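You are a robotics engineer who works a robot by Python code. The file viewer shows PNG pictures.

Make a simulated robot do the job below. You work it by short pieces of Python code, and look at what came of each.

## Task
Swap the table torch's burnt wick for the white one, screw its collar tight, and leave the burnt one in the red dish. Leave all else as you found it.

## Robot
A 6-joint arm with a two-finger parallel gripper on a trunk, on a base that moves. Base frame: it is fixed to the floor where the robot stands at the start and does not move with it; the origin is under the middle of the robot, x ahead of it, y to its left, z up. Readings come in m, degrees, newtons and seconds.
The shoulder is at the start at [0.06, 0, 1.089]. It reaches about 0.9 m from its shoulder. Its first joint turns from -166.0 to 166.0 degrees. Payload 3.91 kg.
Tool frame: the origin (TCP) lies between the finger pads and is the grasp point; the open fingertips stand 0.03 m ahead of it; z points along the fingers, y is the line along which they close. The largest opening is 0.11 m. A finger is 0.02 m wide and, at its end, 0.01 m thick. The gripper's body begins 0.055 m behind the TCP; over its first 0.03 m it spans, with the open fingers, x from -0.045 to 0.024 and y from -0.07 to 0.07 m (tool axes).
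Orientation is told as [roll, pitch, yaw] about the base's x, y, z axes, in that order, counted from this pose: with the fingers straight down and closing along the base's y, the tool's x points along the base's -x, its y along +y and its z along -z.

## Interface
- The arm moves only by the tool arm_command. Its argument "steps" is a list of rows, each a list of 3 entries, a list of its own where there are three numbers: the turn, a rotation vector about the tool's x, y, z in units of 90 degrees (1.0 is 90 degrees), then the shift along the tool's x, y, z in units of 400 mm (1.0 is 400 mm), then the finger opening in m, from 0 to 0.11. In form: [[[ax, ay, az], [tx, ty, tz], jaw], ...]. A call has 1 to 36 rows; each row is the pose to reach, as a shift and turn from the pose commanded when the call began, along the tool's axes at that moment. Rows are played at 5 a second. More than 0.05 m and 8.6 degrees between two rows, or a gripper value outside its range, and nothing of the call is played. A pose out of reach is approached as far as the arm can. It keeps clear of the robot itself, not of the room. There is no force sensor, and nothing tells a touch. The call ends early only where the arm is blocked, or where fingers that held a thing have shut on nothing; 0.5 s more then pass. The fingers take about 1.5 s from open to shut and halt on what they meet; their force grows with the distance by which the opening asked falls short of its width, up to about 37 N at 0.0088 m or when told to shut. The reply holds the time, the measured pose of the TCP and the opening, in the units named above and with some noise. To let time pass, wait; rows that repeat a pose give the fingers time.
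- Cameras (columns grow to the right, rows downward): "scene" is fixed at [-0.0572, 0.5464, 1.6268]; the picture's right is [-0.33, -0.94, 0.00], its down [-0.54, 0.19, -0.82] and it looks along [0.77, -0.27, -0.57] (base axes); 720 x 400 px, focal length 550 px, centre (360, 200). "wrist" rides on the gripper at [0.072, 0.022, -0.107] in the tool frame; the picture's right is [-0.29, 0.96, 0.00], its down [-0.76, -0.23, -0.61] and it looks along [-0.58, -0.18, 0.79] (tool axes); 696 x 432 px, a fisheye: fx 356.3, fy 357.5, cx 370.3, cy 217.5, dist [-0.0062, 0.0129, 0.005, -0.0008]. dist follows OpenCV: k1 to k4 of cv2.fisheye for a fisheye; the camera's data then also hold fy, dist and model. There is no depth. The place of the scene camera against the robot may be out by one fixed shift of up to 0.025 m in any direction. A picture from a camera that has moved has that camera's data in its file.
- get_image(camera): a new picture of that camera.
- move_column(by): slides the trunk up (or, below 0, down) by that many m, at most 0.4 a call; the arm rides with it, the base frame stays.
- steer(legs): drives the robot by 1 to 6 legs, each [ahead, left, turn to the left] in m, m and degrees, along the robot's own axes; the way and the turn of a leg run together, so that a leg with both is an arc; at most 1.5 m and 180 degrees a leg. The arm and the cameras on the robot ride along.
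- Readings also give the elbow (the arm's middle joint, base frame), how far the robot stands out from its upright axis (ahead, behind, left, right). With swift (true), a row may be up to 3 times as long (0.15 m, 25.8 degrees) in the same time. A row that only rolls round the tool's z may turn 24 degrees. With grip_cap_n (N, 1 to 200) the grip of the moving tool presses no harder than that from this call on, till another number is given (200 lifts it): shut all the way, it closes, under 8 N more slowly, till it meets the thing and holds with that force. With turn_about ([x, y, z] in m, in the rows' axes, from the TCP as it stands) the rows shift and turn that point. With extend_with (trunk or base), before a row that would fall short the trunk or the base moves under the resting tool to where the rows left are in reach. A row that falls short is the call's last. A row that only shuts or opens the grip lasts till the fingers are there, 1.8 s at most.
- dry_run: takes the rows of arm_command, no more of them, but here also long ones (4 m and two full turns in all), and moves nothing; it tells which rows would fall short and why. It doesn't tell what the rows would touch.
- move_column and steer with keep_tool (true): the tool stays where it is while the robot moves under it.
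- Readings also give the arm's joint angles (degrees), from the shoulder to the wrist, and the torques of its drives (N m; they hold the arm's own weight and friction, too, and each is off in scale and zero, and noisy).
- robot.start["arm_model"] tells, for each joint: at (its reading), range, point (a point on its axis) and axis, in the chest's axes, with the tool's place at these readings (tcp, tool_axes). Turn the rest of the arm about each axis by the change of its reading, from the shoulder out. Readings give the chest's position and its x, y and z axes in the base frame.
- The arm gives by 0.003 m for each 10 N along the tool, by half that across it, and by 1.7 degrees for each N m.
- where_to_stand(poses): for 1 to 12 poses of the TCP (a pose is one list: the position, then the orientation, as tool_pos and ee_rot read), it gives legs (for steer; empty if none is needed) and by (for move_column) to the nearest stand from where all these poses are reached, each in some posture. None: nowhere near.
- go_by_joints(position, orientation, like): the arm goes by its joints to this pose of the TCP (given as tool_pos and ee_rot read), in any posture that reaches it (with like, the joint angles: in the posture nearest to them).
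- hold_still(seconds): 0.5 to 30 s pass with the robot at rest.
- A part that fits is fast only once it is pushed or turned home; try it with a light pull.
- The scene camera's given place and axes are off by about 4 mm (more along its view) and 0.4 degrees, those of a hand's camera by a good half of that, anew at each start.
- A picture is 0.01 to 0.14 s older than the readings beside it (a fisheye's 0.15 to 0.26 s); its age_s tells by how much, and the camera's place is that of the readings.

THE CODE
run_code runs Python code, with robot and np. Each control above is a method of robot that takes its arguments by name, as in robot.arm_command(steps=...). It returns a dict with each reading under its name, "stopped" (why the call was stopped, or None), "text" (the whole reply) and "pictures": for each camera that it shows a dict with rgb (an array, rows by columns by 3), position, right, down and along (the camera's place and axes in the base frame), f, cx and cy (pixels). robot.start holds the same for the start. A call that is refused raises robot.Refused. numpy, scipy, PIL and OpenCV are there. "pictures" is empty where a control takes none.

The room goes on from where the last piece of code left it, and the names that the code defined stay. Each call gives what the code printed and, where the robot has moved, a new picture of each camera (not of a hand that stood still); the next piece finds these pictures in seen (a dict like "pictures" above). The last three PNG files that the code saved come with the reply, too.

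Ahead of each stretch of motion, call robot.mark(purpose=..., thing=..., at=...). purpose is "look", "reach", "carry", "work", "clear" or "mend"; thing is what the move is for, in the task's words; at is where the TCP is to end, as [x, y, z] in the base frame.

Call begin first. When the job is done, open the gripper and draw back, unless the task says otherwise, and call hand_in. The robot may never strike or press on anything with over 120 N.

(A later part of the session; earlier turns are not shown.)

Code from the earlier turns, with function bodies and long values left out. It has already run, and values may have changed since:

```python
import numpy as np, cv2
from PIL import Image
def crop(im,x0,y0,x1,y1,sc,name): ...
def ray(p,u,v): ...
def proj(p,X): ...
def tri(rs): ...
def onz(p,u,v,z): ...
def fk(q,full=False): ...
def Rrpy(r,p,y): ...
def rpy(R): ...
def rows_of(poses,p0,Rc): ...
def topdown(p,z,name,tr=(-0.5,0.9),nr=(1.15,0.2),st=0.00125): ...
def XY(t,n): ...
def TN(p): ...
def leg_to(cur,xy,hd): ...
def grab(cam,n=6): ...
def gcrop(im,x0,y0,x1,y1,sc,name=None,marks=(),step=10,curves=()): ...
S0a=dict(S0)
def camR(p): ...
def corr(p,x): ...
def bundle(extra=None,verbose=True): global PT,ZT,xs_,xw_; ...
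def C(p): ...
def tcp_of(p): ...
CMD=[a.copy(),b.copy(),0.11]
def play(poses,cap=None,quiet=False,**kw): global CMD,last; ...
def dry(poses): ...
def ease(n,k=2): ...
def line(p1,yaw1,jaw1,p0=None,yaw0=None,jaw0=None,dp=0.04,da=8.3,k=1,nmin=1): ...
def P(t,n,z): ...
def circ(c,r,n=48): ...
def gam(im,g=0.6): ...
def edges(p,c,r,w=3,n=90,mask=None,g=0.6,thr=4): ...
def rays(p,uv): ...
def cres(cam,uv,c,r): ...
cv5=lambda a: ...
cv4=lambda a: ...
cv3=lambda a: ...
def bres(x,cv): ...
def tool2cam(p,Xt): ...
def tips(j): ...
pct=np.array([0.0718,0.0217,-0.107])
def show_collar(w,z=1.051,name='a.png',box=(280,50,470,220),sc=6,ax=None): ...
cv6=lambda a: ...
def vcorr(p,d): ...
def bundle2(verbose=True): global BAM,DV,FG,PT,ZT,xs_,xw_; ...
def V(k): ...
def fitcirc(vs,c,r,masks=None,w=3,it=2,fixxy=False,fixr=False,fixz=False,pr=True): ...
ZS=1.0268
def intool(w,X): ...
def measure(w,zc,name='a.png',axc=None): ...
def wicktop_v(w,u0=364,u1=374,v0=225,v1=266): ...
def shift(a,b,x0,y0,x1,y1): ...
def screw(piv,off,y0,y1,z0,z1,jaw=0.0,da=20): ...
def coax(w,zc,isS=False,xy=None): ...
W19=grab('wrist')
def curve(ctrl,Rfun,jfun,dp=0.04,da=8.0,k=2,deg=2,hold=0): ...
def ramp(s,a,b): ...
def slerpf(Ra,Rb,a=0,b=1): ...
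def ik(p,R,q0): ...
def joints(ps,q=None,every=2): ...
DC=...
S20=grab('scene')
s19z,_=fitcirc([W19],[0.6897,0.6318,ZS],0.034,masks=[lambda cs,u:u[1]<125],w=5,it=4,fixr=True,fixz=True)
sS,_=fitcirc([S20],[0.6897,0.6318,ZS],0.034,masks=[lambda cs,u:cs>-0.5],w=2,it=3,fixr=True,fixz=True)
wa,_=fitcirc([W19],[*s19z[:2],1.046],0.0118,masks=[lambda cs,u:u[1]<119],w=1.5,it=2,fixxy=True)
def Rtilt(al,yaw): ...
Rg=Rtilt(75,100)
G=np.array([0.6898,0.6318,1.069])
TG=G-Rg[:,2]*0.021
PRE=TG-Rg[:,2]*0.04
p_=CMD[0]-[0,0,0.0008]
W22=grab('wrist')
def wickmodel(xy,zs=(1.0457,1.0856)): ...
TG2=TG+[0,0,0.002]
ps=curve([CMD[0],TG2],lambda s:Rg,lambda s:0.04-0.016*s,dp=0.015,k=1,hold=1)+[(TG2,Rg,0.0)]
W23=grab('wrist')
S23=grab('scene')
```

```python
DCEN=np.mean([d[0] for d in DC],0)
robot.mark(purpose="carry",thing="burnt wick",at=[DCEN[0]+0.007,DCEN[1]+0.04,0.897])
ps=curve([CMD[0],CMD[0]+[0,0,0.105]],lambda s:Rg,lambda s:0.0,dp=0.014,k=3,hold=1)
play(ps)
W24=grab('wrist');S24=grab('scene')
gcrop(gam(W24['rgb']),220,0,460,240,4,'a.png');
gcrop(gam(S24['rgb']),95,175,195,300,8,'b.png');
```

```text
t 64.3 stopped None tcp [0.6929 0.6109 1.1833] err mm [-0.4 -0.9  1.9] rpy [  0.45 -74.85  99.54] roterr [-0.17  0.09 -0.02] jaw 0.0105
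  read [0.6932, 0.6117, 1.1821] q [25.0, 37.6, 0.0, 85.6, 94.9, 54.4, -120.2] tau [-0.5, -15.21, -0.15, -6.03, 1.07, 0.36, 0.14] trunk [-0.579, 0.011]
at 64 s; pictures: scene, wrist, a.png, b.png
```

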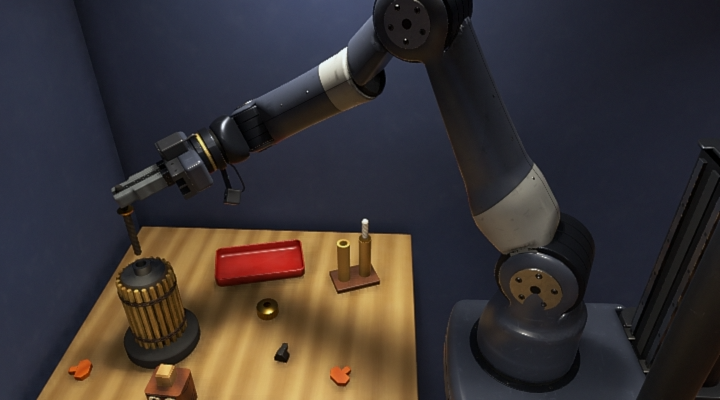

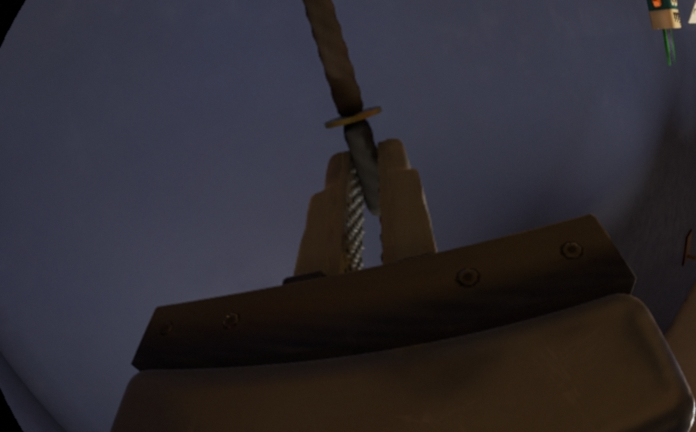

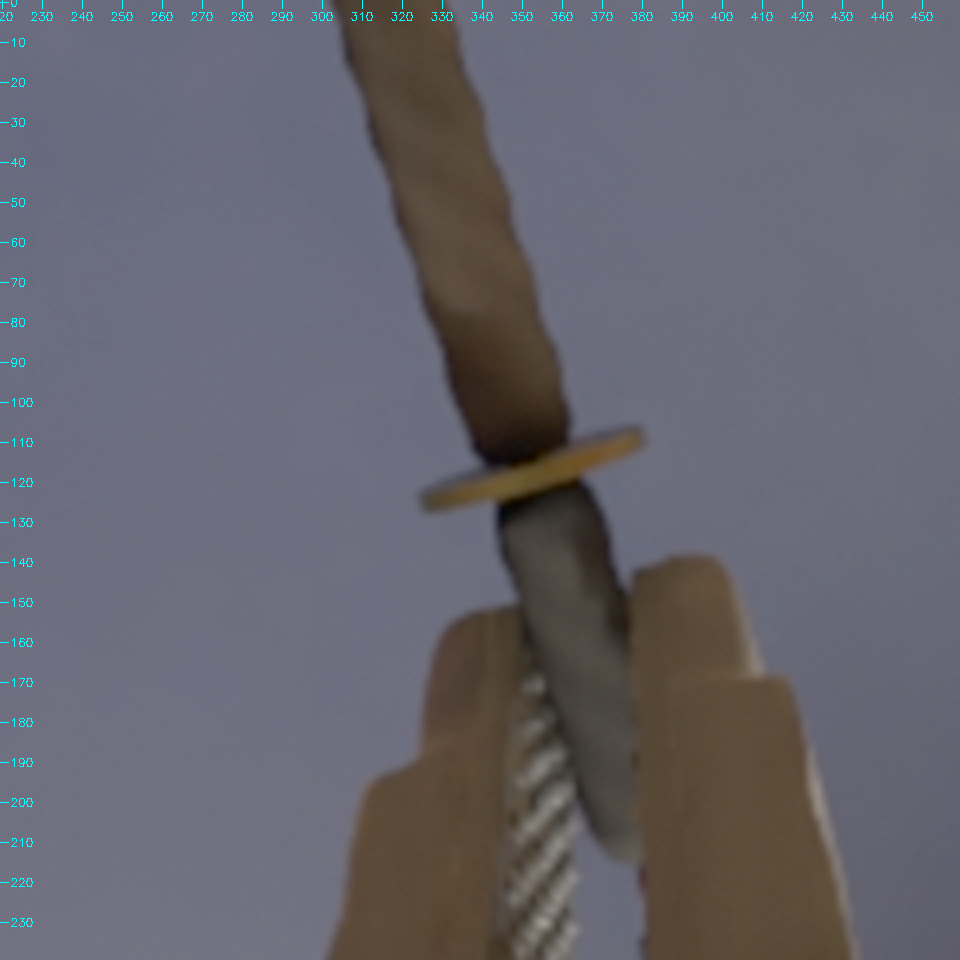

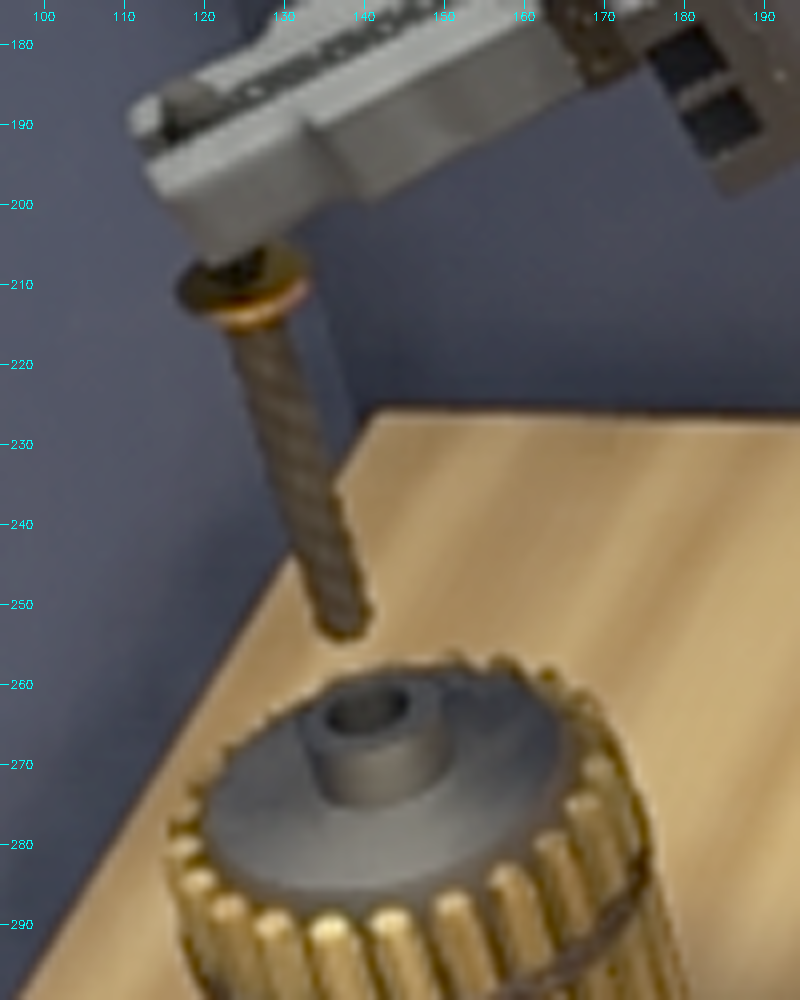

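```python
dd=np.array([np.cos(np.radians(80.6)),np.sin(np.radians(80.6)),0])
Rd=Rtilt(-10.4,80.6)
gp=np.array([0,0,0.0225])
GD=np.r_[DCEN[:2],0.8778]+0.047*dd
g0=CMD[0]+CMD[1]@gp
ps=curve([g0,P(0.52,0.80,g0[2]),np.r_[GD[:2],1.08],GD+[0,0,0.014]],slerpf(CMD[1],Rd,0.03,0.85),lambda s:0.0)
ps+=[(GD+[0,0,dz],Rd,0.0) for dz in (0.006,0.002,0,0)]
ps=[(p-R@gp,R,j) for p,R,j in ps]
q=joints(ps);t=dry(ps);print(t)
for p,R,j in ps[:8]: print('end',TN(p+R@(gp+0.11*np.array([0.966,0,0.259]))).round(3))
if t=='every row is in reach':
    robot.mark(purpose="carry",thing="burnt wick",at=ps[-1][0].tolist())
    play(ps)
    W25=grab('wrist');S25=grab('scene')
    gcrop(gam(S25['rgb'],.8),200,215,320,300,9,'b.png');gcrop(gam(W25['rgb'],.7),220,0,500,260,4,'a.png');
```

```text
0 [0.421 0.825 1.181] [  26.   38.    0.   85.   94.   56. -120.] 1e-14
2 [0.465 0.808 1.183] [  30.   36.    0.   81.   75.   54. -103.] 2e-17
4 [0.515 0.788 1.176] [ 33.  36.   0.  74.  53.  57. -84.] 5e-18
6 [0.559 0.77  1.151] [ 35.  39.   0.  67.  36.  61. -71.] 9e-20
8 [0.58  0.762 1.103] [ 33.  44.   0.  63.  20.  64. -59.] 4e-21
10 [0.588 0.761 1.047] [ 29.  52.   0.  57.   7.  68. -48.] 1e-19
12 [0.59  0.763 0.989] [ 26.  62.   0.  49.  -5.  76. -38.] 1e-18
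14 [0.592 0.763 0.927] [ 25.  69.   0.  47.  -7.  73. -36.] 5e-23
16 [0.592 0.763 0.906] [ 25.  71.   0.  47.  -7.  71. -35.] 7e-16
18 [0.592 0.763 0.9  ] [ 25.  71.   0.  47.  -7.  71. -35.] 1e-20
19 [0.592 0.763 0.9  ] [ 25.  71.   0.  47.  -7.  71. -35.] 1e-20
every row is in reach
end [0.409 0.843 1.065]
end [0.431 0.827 1.065]
end [0.463 0.804 1.065]
end [0.494 0.781 1.064]
end [0.524 0.758 1.062]
end [0.551 0.735 1.058]
end [0.575 0.714 1.049]
end [0.592 0.697 1.034]
t 68.4 stopped None tcp [0.8374 0.4802 0.9   ] err mm [ 0.2 -1.   0.1] rpy [-0.07 10.31 80.53] roterr [ 0.08 -0.08 -0.05] jaw 0.0105
  read [0.8379, 0.4808, 0.8999] q [25.5, 70.7, 0.0, 47.4, -6.9, 70.0, -35.3] tau [-0.22, -20.44, 0.07, -5.63, -0.27, 0.14, 0.18] trunk [-0.579, 0.011]
at 68 s; pictures: scene, wrist, b.png, a.png
```

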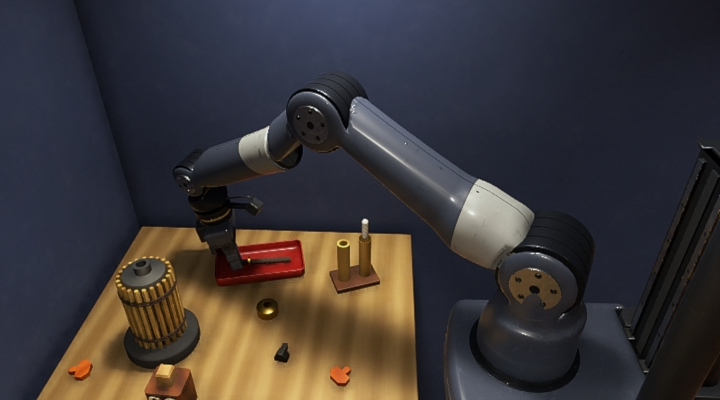

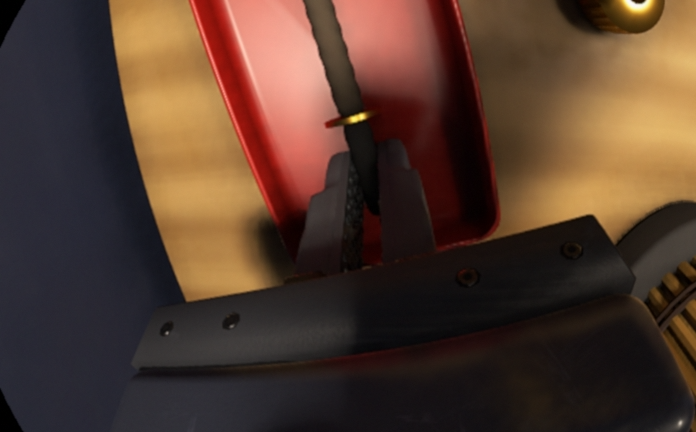

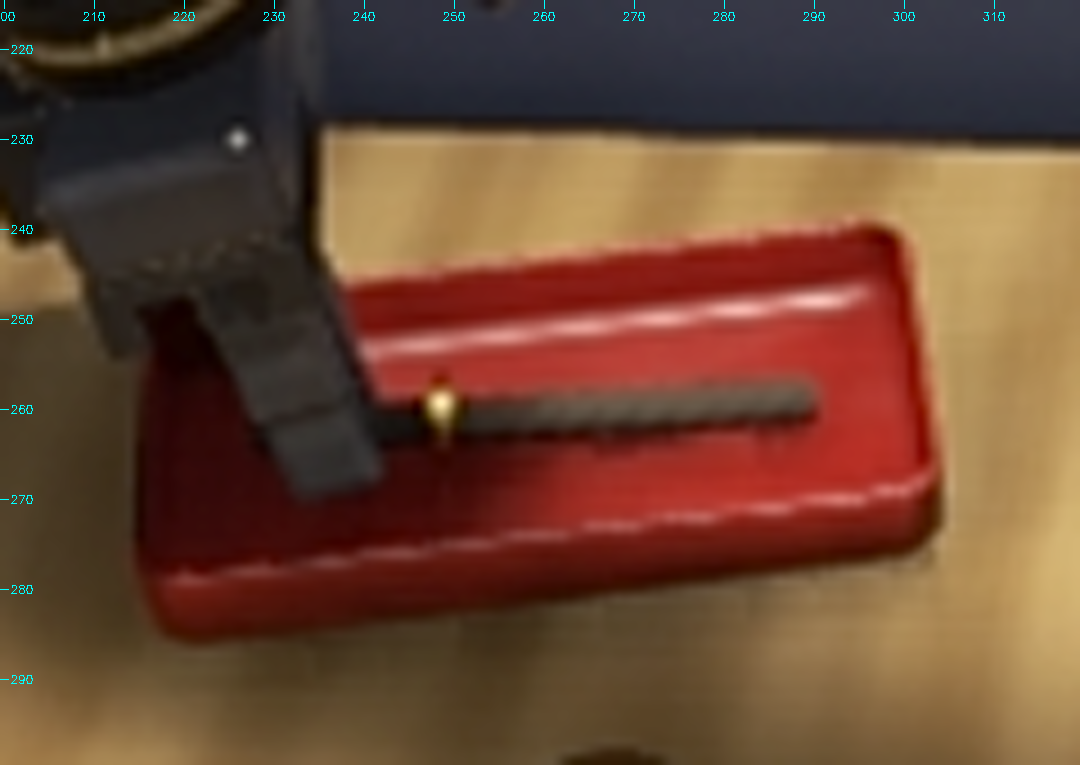

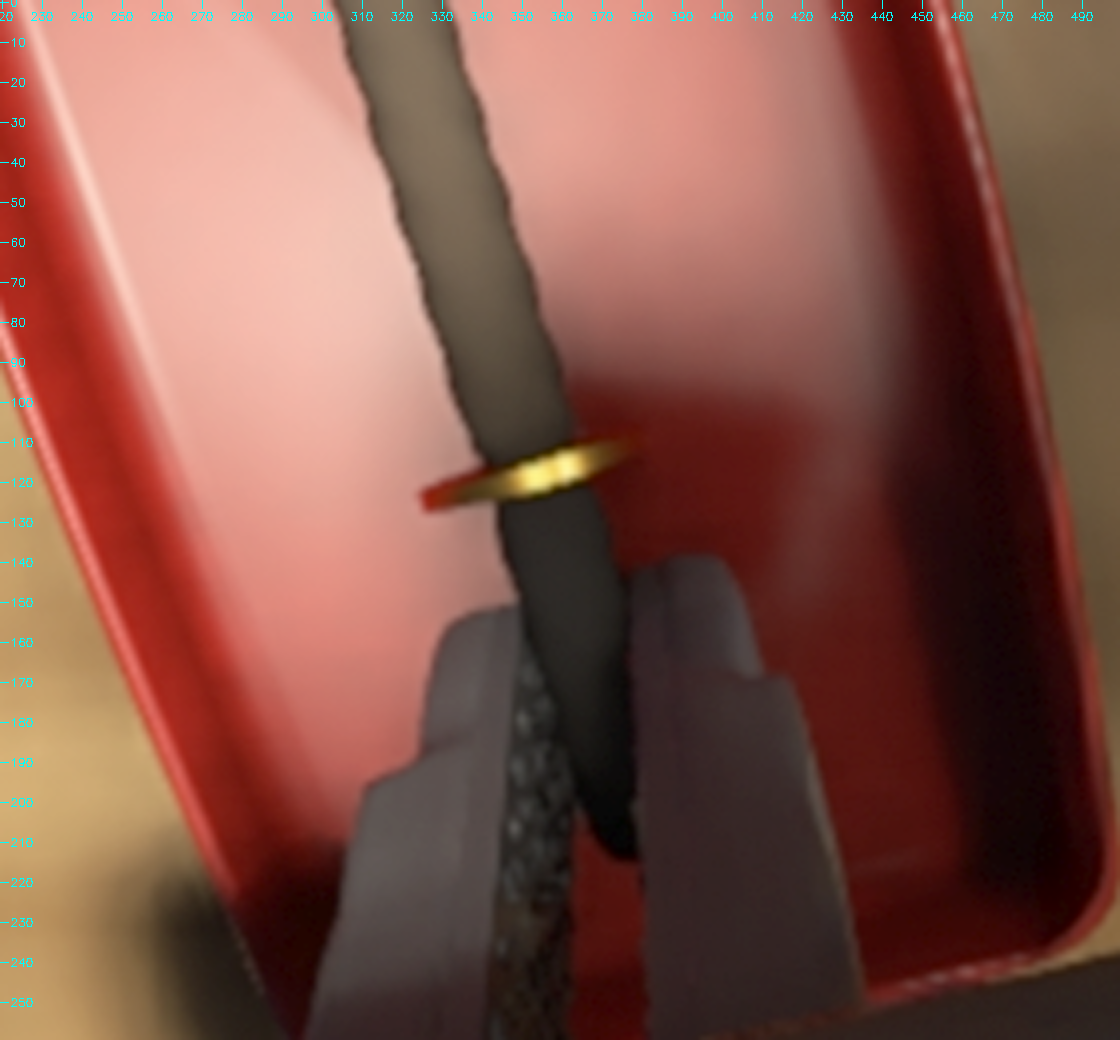

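```python
p_=CMD[0]-[0,0,0.001]
robot.mark(purpose="clear",thing="burnt wick",at=p_.tolist())
play([(p_,CMD[1],0.0),(p_,CMD[1],0.0),(p_,CMD[1],0.032)])
WW=np.array([0.7253,0.2363]);Rw=Rrpy(0,0,80)
ps=curve([p_,p_+[0,0,0.12],P(0.585,0.62,1.09),np.r_[WW+[0,0.0008],1.085],np.r_[WW+[0,0.0008],1.045]],slerpf(CMD[1],Rw,0.1,0.7),lambda s:0.032,hold=2)
q=joints(ps);t=dry(ps);print(t)
if t=='every row is in reach':
    robot.mark(purpose="reach",thing="white wick",at=[*WW.tolist(),0.997])
    play(ps);YAW=80
    W26=grab('wrist');S26=grab('scene')
    gcrop(W26['rgb'],310,70,440,240,6,'a.png',curves=[proj(C(W26),c) for c in wickmodel(WW,(0.960,1.0))]);gcrop(S26['rgb'],200,190,400,300,5,'b.png');
```

```text
t 69.5 stopped None tcp [0.8391 0.4798 0.8992] err mm [ 1.8 -1.4  0.3] rpy [-0.09 10.44 80.54] roterr [-0.06 -0.08 -0.04] jaw 0.0323
  read [0.8375, 0.4808, 0.8995] q [25.5, 70.9, 0.0, 47.2, -6.9, 70.1, -35.3] tau [0.02, -21.21, 0.04, -5.45, -0.16, 0.08, 0.12] trunk [-0.579, 0.011]
0 [0.592 0.763 0.911] [ 25.  70.   0.  47.  -7.  71. -35.] 1e-14
2 [0.591 0.755 0.972] [ 26.  63.   0.  51.  -6.  74. -37.] 5e-20
4 [0.59  0.719 1.035] [ 28.  51.   0.  61.  -4.  73. -39.] 2e-19
6 [0.587 0.655 1.07 ] [ 32.  39.   0.  75.  -2.  68. -43.] 2e-19
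8 [0.584 0.583 1.087] [ 38.  29.   0.  89.  -0.  63. -50.] 9e-20
10 [0.581 0.511 1.076] [ 44.  22.   0. 101.  -0.  57. -56.] 4e-20
12 [0.581 0.495 1.045] [ 46.  24.   0. 105.  -0.  51. -58.] 9e-28
14 [0.581 0.495 1.045] [ 46.  24.   0. 105.  -0.  51. -58.] 9e-28
every row is in reach
t 73.2 stopped None tcp [0.7262 0.2367 1.0468] err mm [ 0.9 -0.4  1.8] rpy [-0.07  0.2  80.27] roterr [-0.2  -0.03  0.27] jaw 0.0323
  read [0.7259, 0.2372, 1.0465] q [45.7, 23.8, 0.0, 104.6, -0.2, 51.6, -57.9] tau [-0.38, -10.06, 0.11, -5.07, -0.1, 0.0, 0.18] trunk [-0.579, 0.011]
at 73 s; pictures: scene, wrist, a.png, b.png
```

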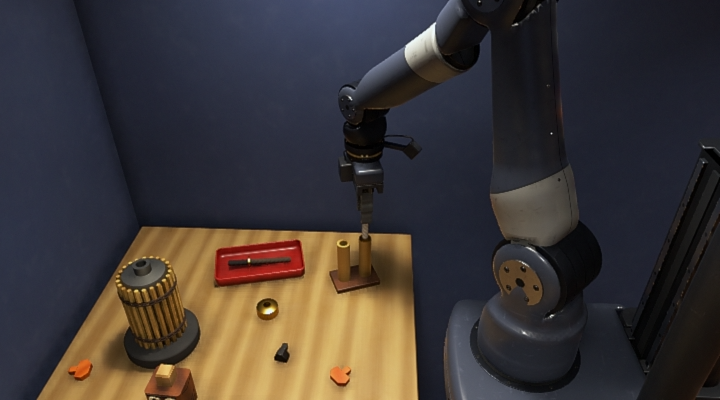

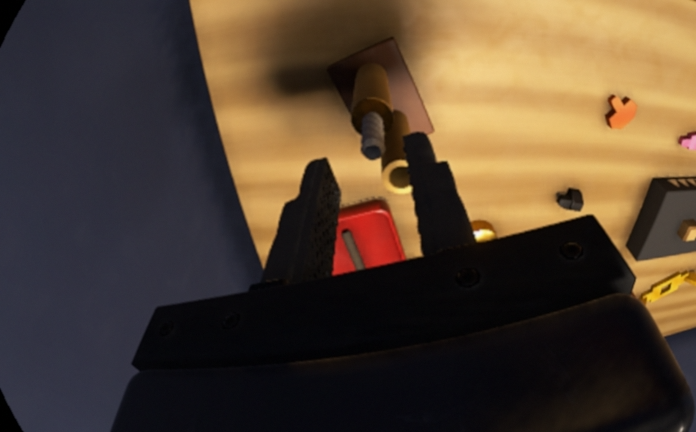

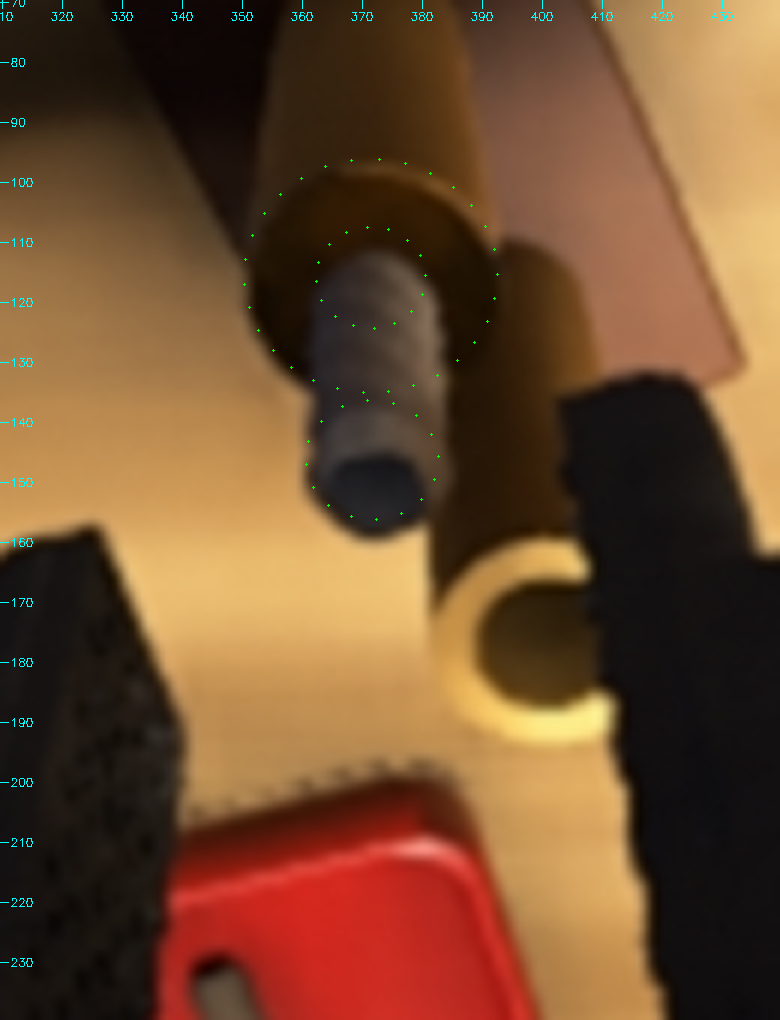

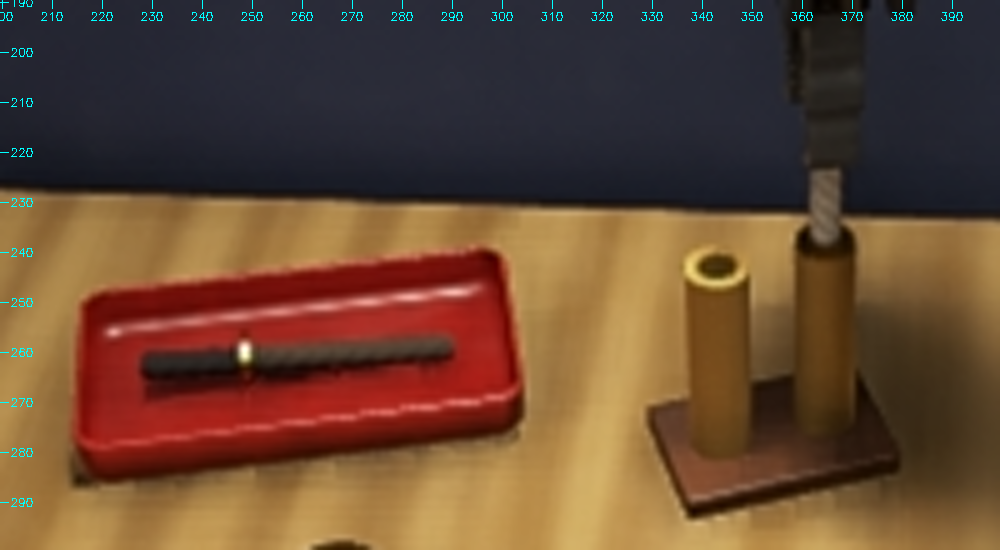

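```python
print(proj(C(W26),[PT['tube'],PT['sB'],PT['sA']]))
for z in (0.9595,0.961,0.9625):
    wa,_=fitcirc([W26],[WW[0]+0.0005,WW[1]+0.0015,z],0.012,w=2,it=2,fixz=True,fixr=True,pr=False,masks=[lambda cs,u:u[1]<132]);print(z,wa[:3],intool(W26,wa[:3])*1000, intool(W26,onz(C(W26),372.2,152,z+0.0415))*1000)
o=intool(W26,onz(C(W26),372.2,152,1.0035))
pw=CMD[0]+CMD[1]@np.array([o[0],o[1]+0.0004,0]);pw[2]=0.9975;print(pw)
ps=line(pw,80,0.022,dp=0.018);play(ps+[ps[-1]]*2)
W27=grab('wrist');S27=grab('scene')
gcrop(gam(W27['rgb'],.7),310,100,440,270,6,'a.png',marks=tool2cam(W27,[[0,-0.0004,z] for z in (-0.005,0.03,0.0365)]),curves=[tool2cam(W27,circ([0,-0.0004,0.0365],0.012))]);gcrop(gam(S27['rgb'],.7),335,195,395,260,12,'b.png');
```

```text
[[401.1765 174.7527]
 [393.1522  35.2612]
 [432.954  125.9208]]
0.9595 [0.726  0.2382 0.9595] [-1.6867  0.5076 87.2743] [-2.1074  0.4364 45.7727]
0.961 [0.7259 0.2376 0.961 ] [-1.1637  0.5252 85.7761] [-1.3749  0.6437 44.2749]
0.9625 [0.7258 0.2372 0.9625] [-0.6935  0.5932 84.2776] [-0.6423  0.851  42.7772]
[0.7243 0.2382 0.9975]
t 74.5 stopped None tcp [0.7254 0.2395 0.9987] err mm [1.1 1.3 1.2] rpy [-0.03  0.2  80.24] roterr [-0.2   0.    0.24] jaw 0.0233
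  read [0.7249, 0.2391, 0.9979] q [45.4, 30.2, 0.0, 106.8, -0.3, 43.1, -57.6] tau [0.45, -11.98, -0.19, -4.39, 0.03, 0.04, 0.08] trunk [-0.579, 0.011]
at 75 s; pictures: scene, wrist, a.png, b.png
```

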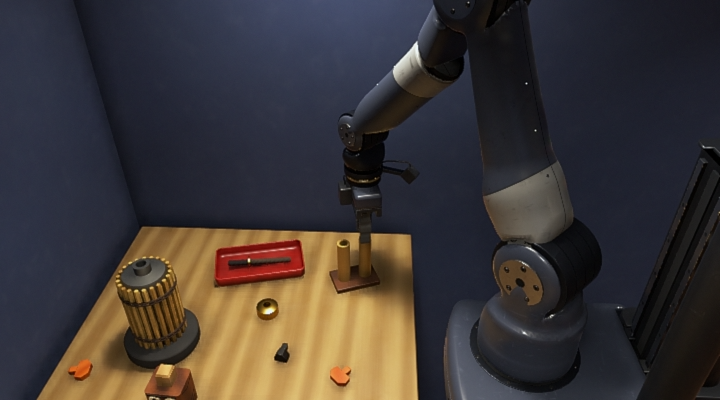

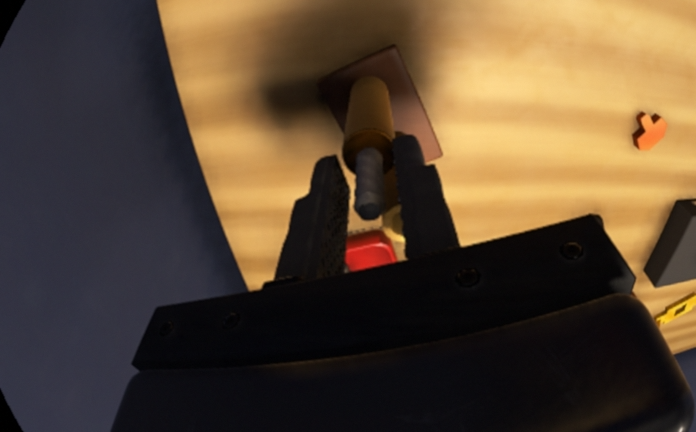

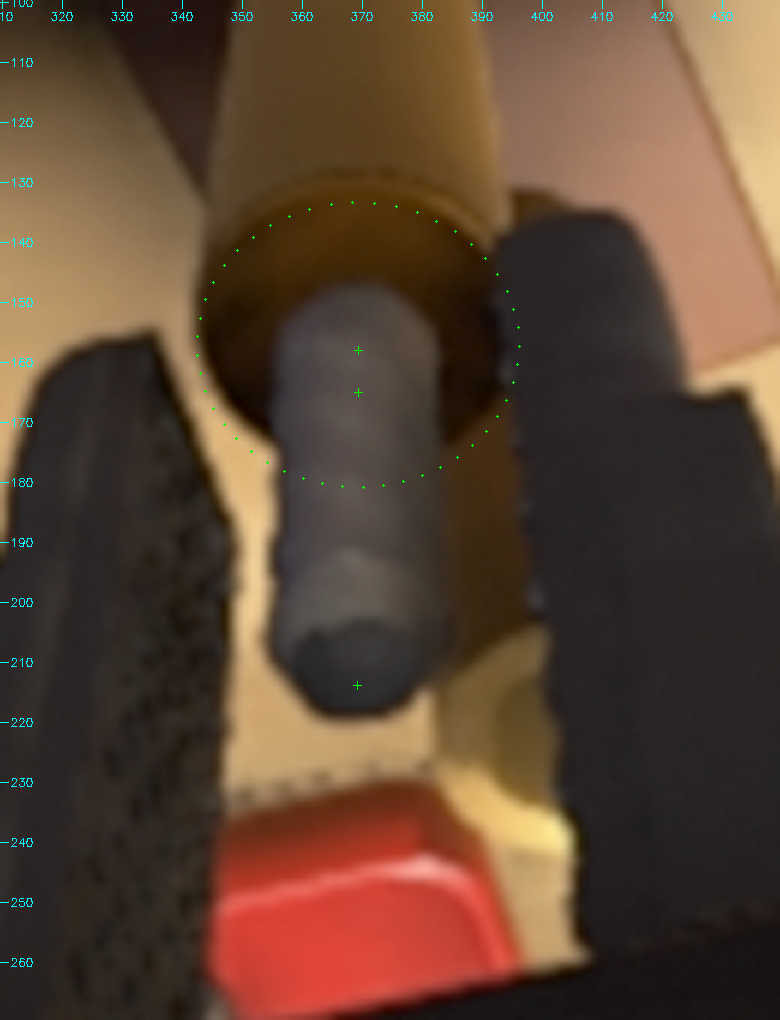

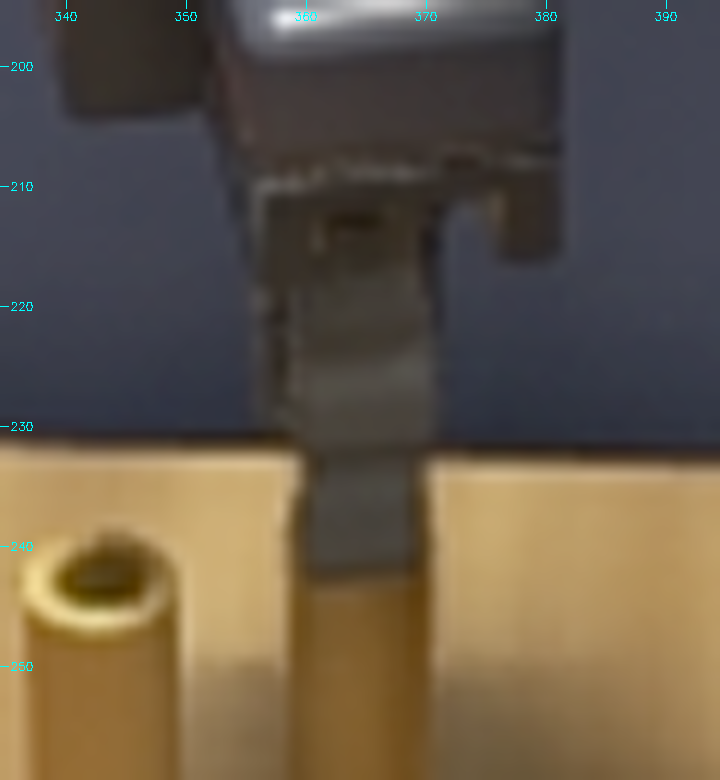

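```python
play([(CMD[0],CMD[1],0.0)],cap=25)
W28=grab('wrist')
if 0.007<last['gripper_width']<0.014:
    AX=np.array([0.6898,0.6318])
    robot.mark(purpose="carry",thing="white wick",at=[*AX.tolist(),1.084])
    p_=CMD[0].copy();HOV=np.r_[AX+[0.0005,0.001],1.183]
    up=[(p_+[0,0,dz],CMD[1],0.0) for dz in (0.004,0.012,0.024,0.039,0.056,0.075,0.096)]
    c=curve([up[-1][0],p_+[0,0,0.21],P(0.47,0.70,1.215),HOV+[0,0,0.03],HOV],slerpf(CMD[1],Rrpy(0,0,100),0.1,0.9),lambda s:0.0,hold=2,k=1)
    ps=up+c;t=dry(ps);print(len(ps),t)
    if t=='every row is in reach':
        play(ps);YAW=100
        W29=grab('wrist');S29=grab('scene')
        gcrop(gam(W29['rgb'],.7),310,30,430,230,6,'a.png');gcrop(gam(S29['rgb'],.7),105,190,185,300,10,'b.png');
```

```text
t 76.3 stopped None tcp [0.7254 0.2387 0.9984] err mm [1.2 0.5 0.9] rpy [-0.06  0.   80.18] roterr [-0.01 -0.06  0.18] jaw 0.0104
  read [0.7242, 0.2404, 0.9984] q [45.6, 30.1, 0.0, 106.9, 0.0, 43.0, -57.9] tau [0.38, -11.07, 0.05, -3.98, -0.26, 0.09, 0.1] trunk [-0.579, 0.011]
23 every row is in reach
t 82.2 stopped None tcp [0.6876 0.6324 1.1842] err mm [-2.7 -0.4  1.2] rpy [  0.18  -0.15 100.06] roterr [0.12 0.2  0.06] jaw 0.0104
  read [0.6882, 0.6332, 1.1841] q [7.5, 53.0, 0.0, 30.5, 0.2, 96.4, -39.5] tau [0.43, -18.44, 0.12, -6.67, -0.18, -0.06, 0.06] trunk [-0.579, 0.011]
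at 82 s; pictures: scene, wrist, a.png, b.png
```

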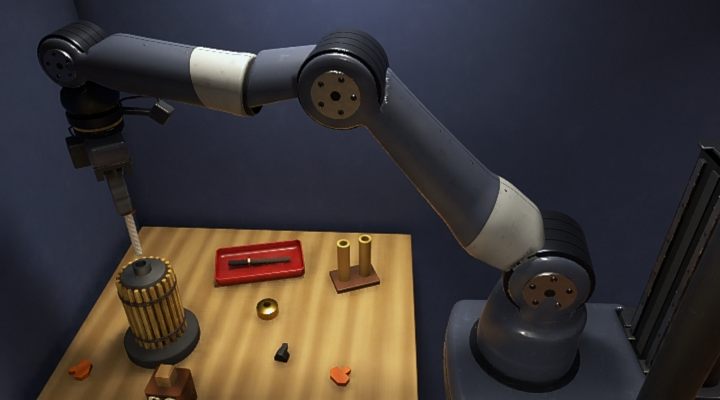

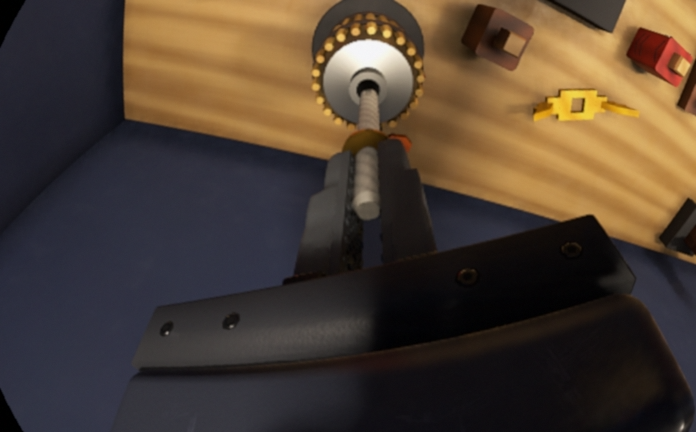

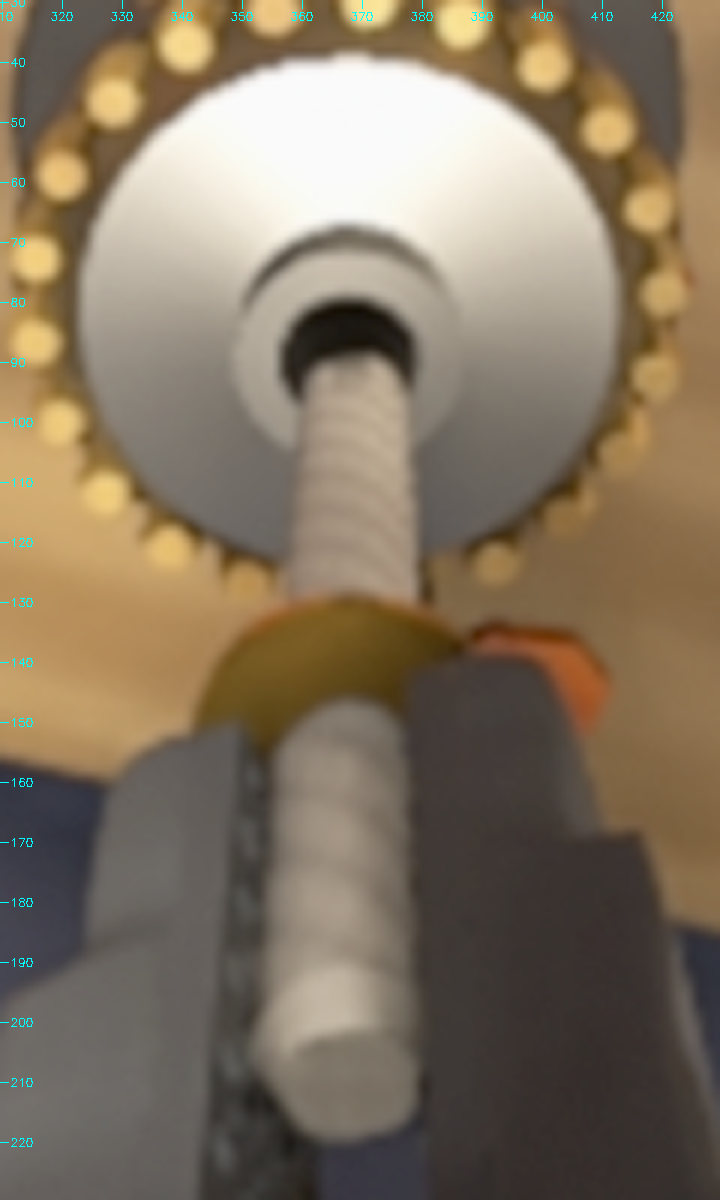

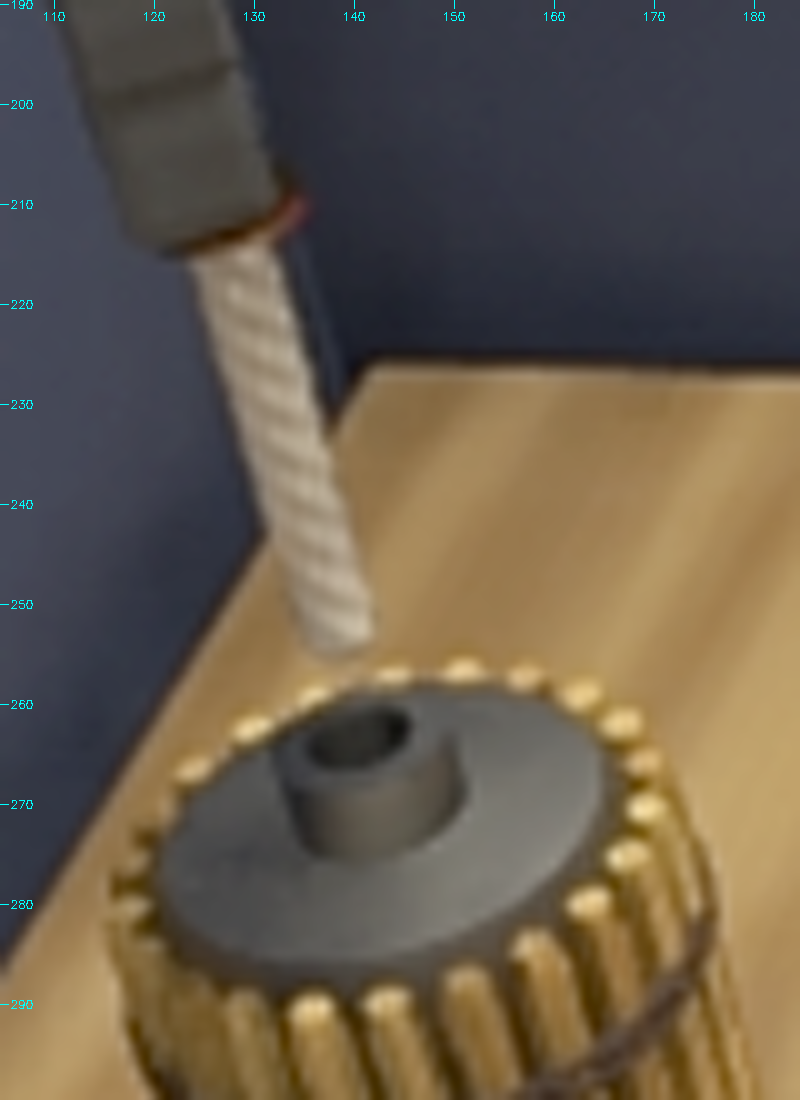

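```python
h=tri([ray(C(W29),367.7,89.7),ray(C(S29),140.3,263.3)]);tp=tri([ray(C(W29),369,95),ray(C(S29),138.4,253.0)])
ws=tri([ray(C(W29),367.8,156.5),ray(C(S29),126.5,210.0)])
print(h,tp,ws,(tp[0]-h[0])*1000,intool(W29,tp[0])*1000,intool(W29,ws[0])*1000,intool(W29,h[0])*1000)
s29,_=fitcirc([W29],[*AX,ZS],0.034,w=4,it=4,fixr=True,fixz=True,masks=[lambda cs,u:u[1]<118])
h29,_=fitcirc([W29],[*s29[:2],1.044],0.0082,w=2,it=3,fixxy=True,masks=[lambda cs,u:u[1]<95])
```

```text
(array([0.6886, 0.6319, 1.0448]), [0.0004, 0.0004]) (array([0.6874, 0.6295, 1.0664]), [0.0001, 0.0001]) (array([0.688 , 0.6291, 1.1498]), [0.0014, 0.0014]) [-1.1536 -2.3899 21.6126] [  3.1405   0.3668 117.8079] [ 3.3919  0.0975 34.4238] [  1.0455  -1.253  139.4211]
circle [0.6887 0.6325 1.0268 0.034 ] n 67 med 0.11
circle [0.6887 0.6325 1.045  0.0079] n 57 med 0.1
at 82 s; pictures: none, as the robot has not moved
```

```python
ps=line(CMD[0]+[0.0010,0.0022,-0.018],100,0.0,dp=0.008);play(ps+[ps[-1]]*2)
W30=grab('wrist');S30=grab('scene')
a1=gcrop(gam(W30['rgb'],.8),335,60,405,130,10);a2=gcrop(gam(S30['rgb'],.7),115,235,165,285,14);Image.fromarray(np.hstack([a1,a2])).save('a.png')
s30,_=fitcirc([W30],[*AX,ZS],0.034,w=4,it=4,fixr=True,fixz=True,masks=[lambda cs,u:u[1]<118]);print(intool(W30,[*s30[:2],1.045])*1000)
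```

```text
t 84.0 stopped None tcp [0.6914 0.6341 1.1666] err mm [ 0.1 -0.9  1.6] rpy [  0.03   0.03 100.  ] roterr [-0.04  0.03  0.  ] jaw 0.0104
  read [0.69, 0.6358, 1.167] q [7.5, 53.5, 0.0, 32.6, 0.1, 93.8, -39.6] tau [0.5, -20.24, 0.09, -6.56, -0.04, -0.09, 0.12] trunk [-0.579, 0.011]
circle [0.6907 0.6327 1.0268 0.034 ] n 64 med 0.1
[  1.1793   0.8737 121.648 ]
at 84 s; pictures: scene, wrist, a.png
```

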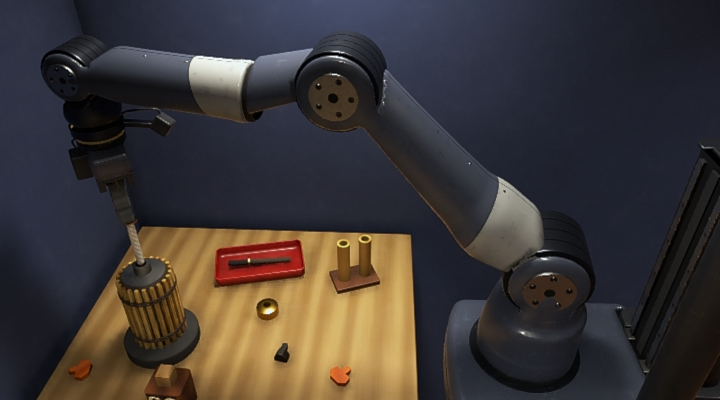

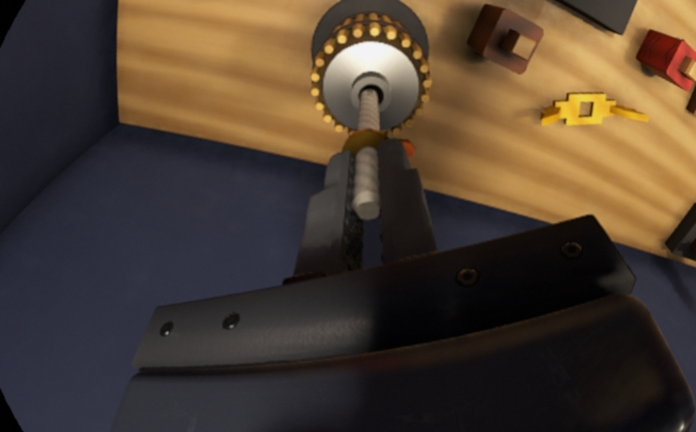

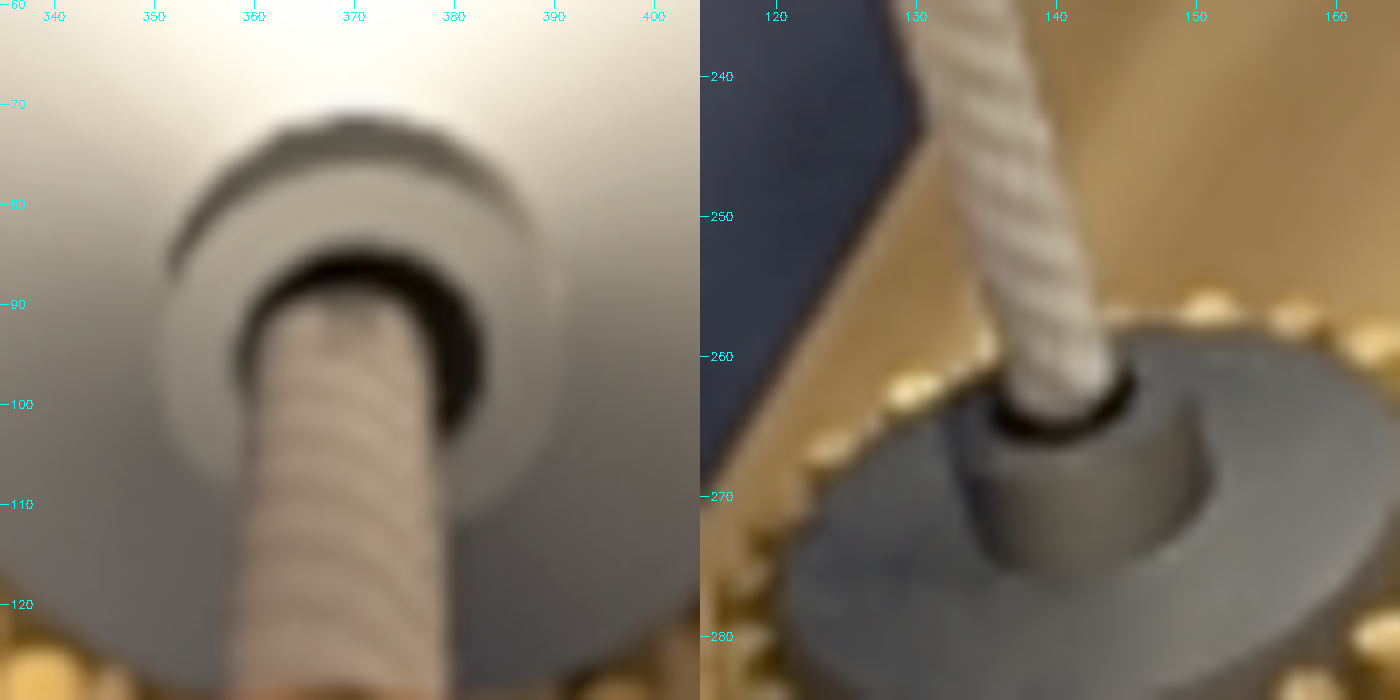

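```python
p_=CMD[0]+[-0.0007,0,0]
r=play(line(p_+[0,0,-0.011],100,0.0,dp=0.005))
if r['joint torques'][1]<-17.5 and not r['stopped']:
    ps=line([p_[0]-0.0003,p_[1]-0.0003,1.0865],100,0.0,dp=0.012);play(ps+[ps[-1]]*2)
W31=grab('wrist');S31=grab('scene')
s31,_=fitcirc([W31],[*AX,ZS],0.034,w=5,it=4,fixr=True,masks=[lambda cs,u:u[1]<135]);print(intool(W31,[*s31[:2],s31[2]+0.0182])*1000)
a1=gcrop(gam(W31['rgb'],.8),315,85,425,195,7);a2=gcrop(gam(S31['rgb'],.7),113,235,168,290,14);Image.fromarray(np.hstack([a1,a2])).save('a.png')
```

```text
t 85.3 stopped None tcp [0.6892 0.6344 1.1546] err mm [-1.4 -0.6  0.6] rpy [ 0.01 -0.05 99.93] roterr [ 0.05  0.02 -0.07] jaw 0.0104
  read [0.6895, 0.6358, 1.1547] q [7.4, 53.5, 0.0, 34.8, 0.0, 91.5, -39.4] tau [-0.15, -19.66, -0.03, -7.04, -0.01, 0.03, 0.14] trunk [-0.579, 0.011]
t 88.3 stopped None tcp [0.6894 0.6337 1.0852] err mm [-0.9 -1.  -1.3] rpy [ 0.21  0.3  99.98] roterr [-0.33  0.16 -0.02] jaw 0.0104
  read [0.6887, 0.6353, 1.0851] q [7.4, 55.9, 0.0, 42.1, -0.1, 82.3, -39.4] tau [-0.03, -20.39, -0.12, -6.64, -0.1, -0.08, 0.15] trunk [-0.579, 0.011]
circle [0.6901 0.6329 1.0241 0.034 ] n 45 med 0.11
[ 0.7107 -0.6704 42.9385]
at 88 s; pictures: scene, wrist, a.png
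```

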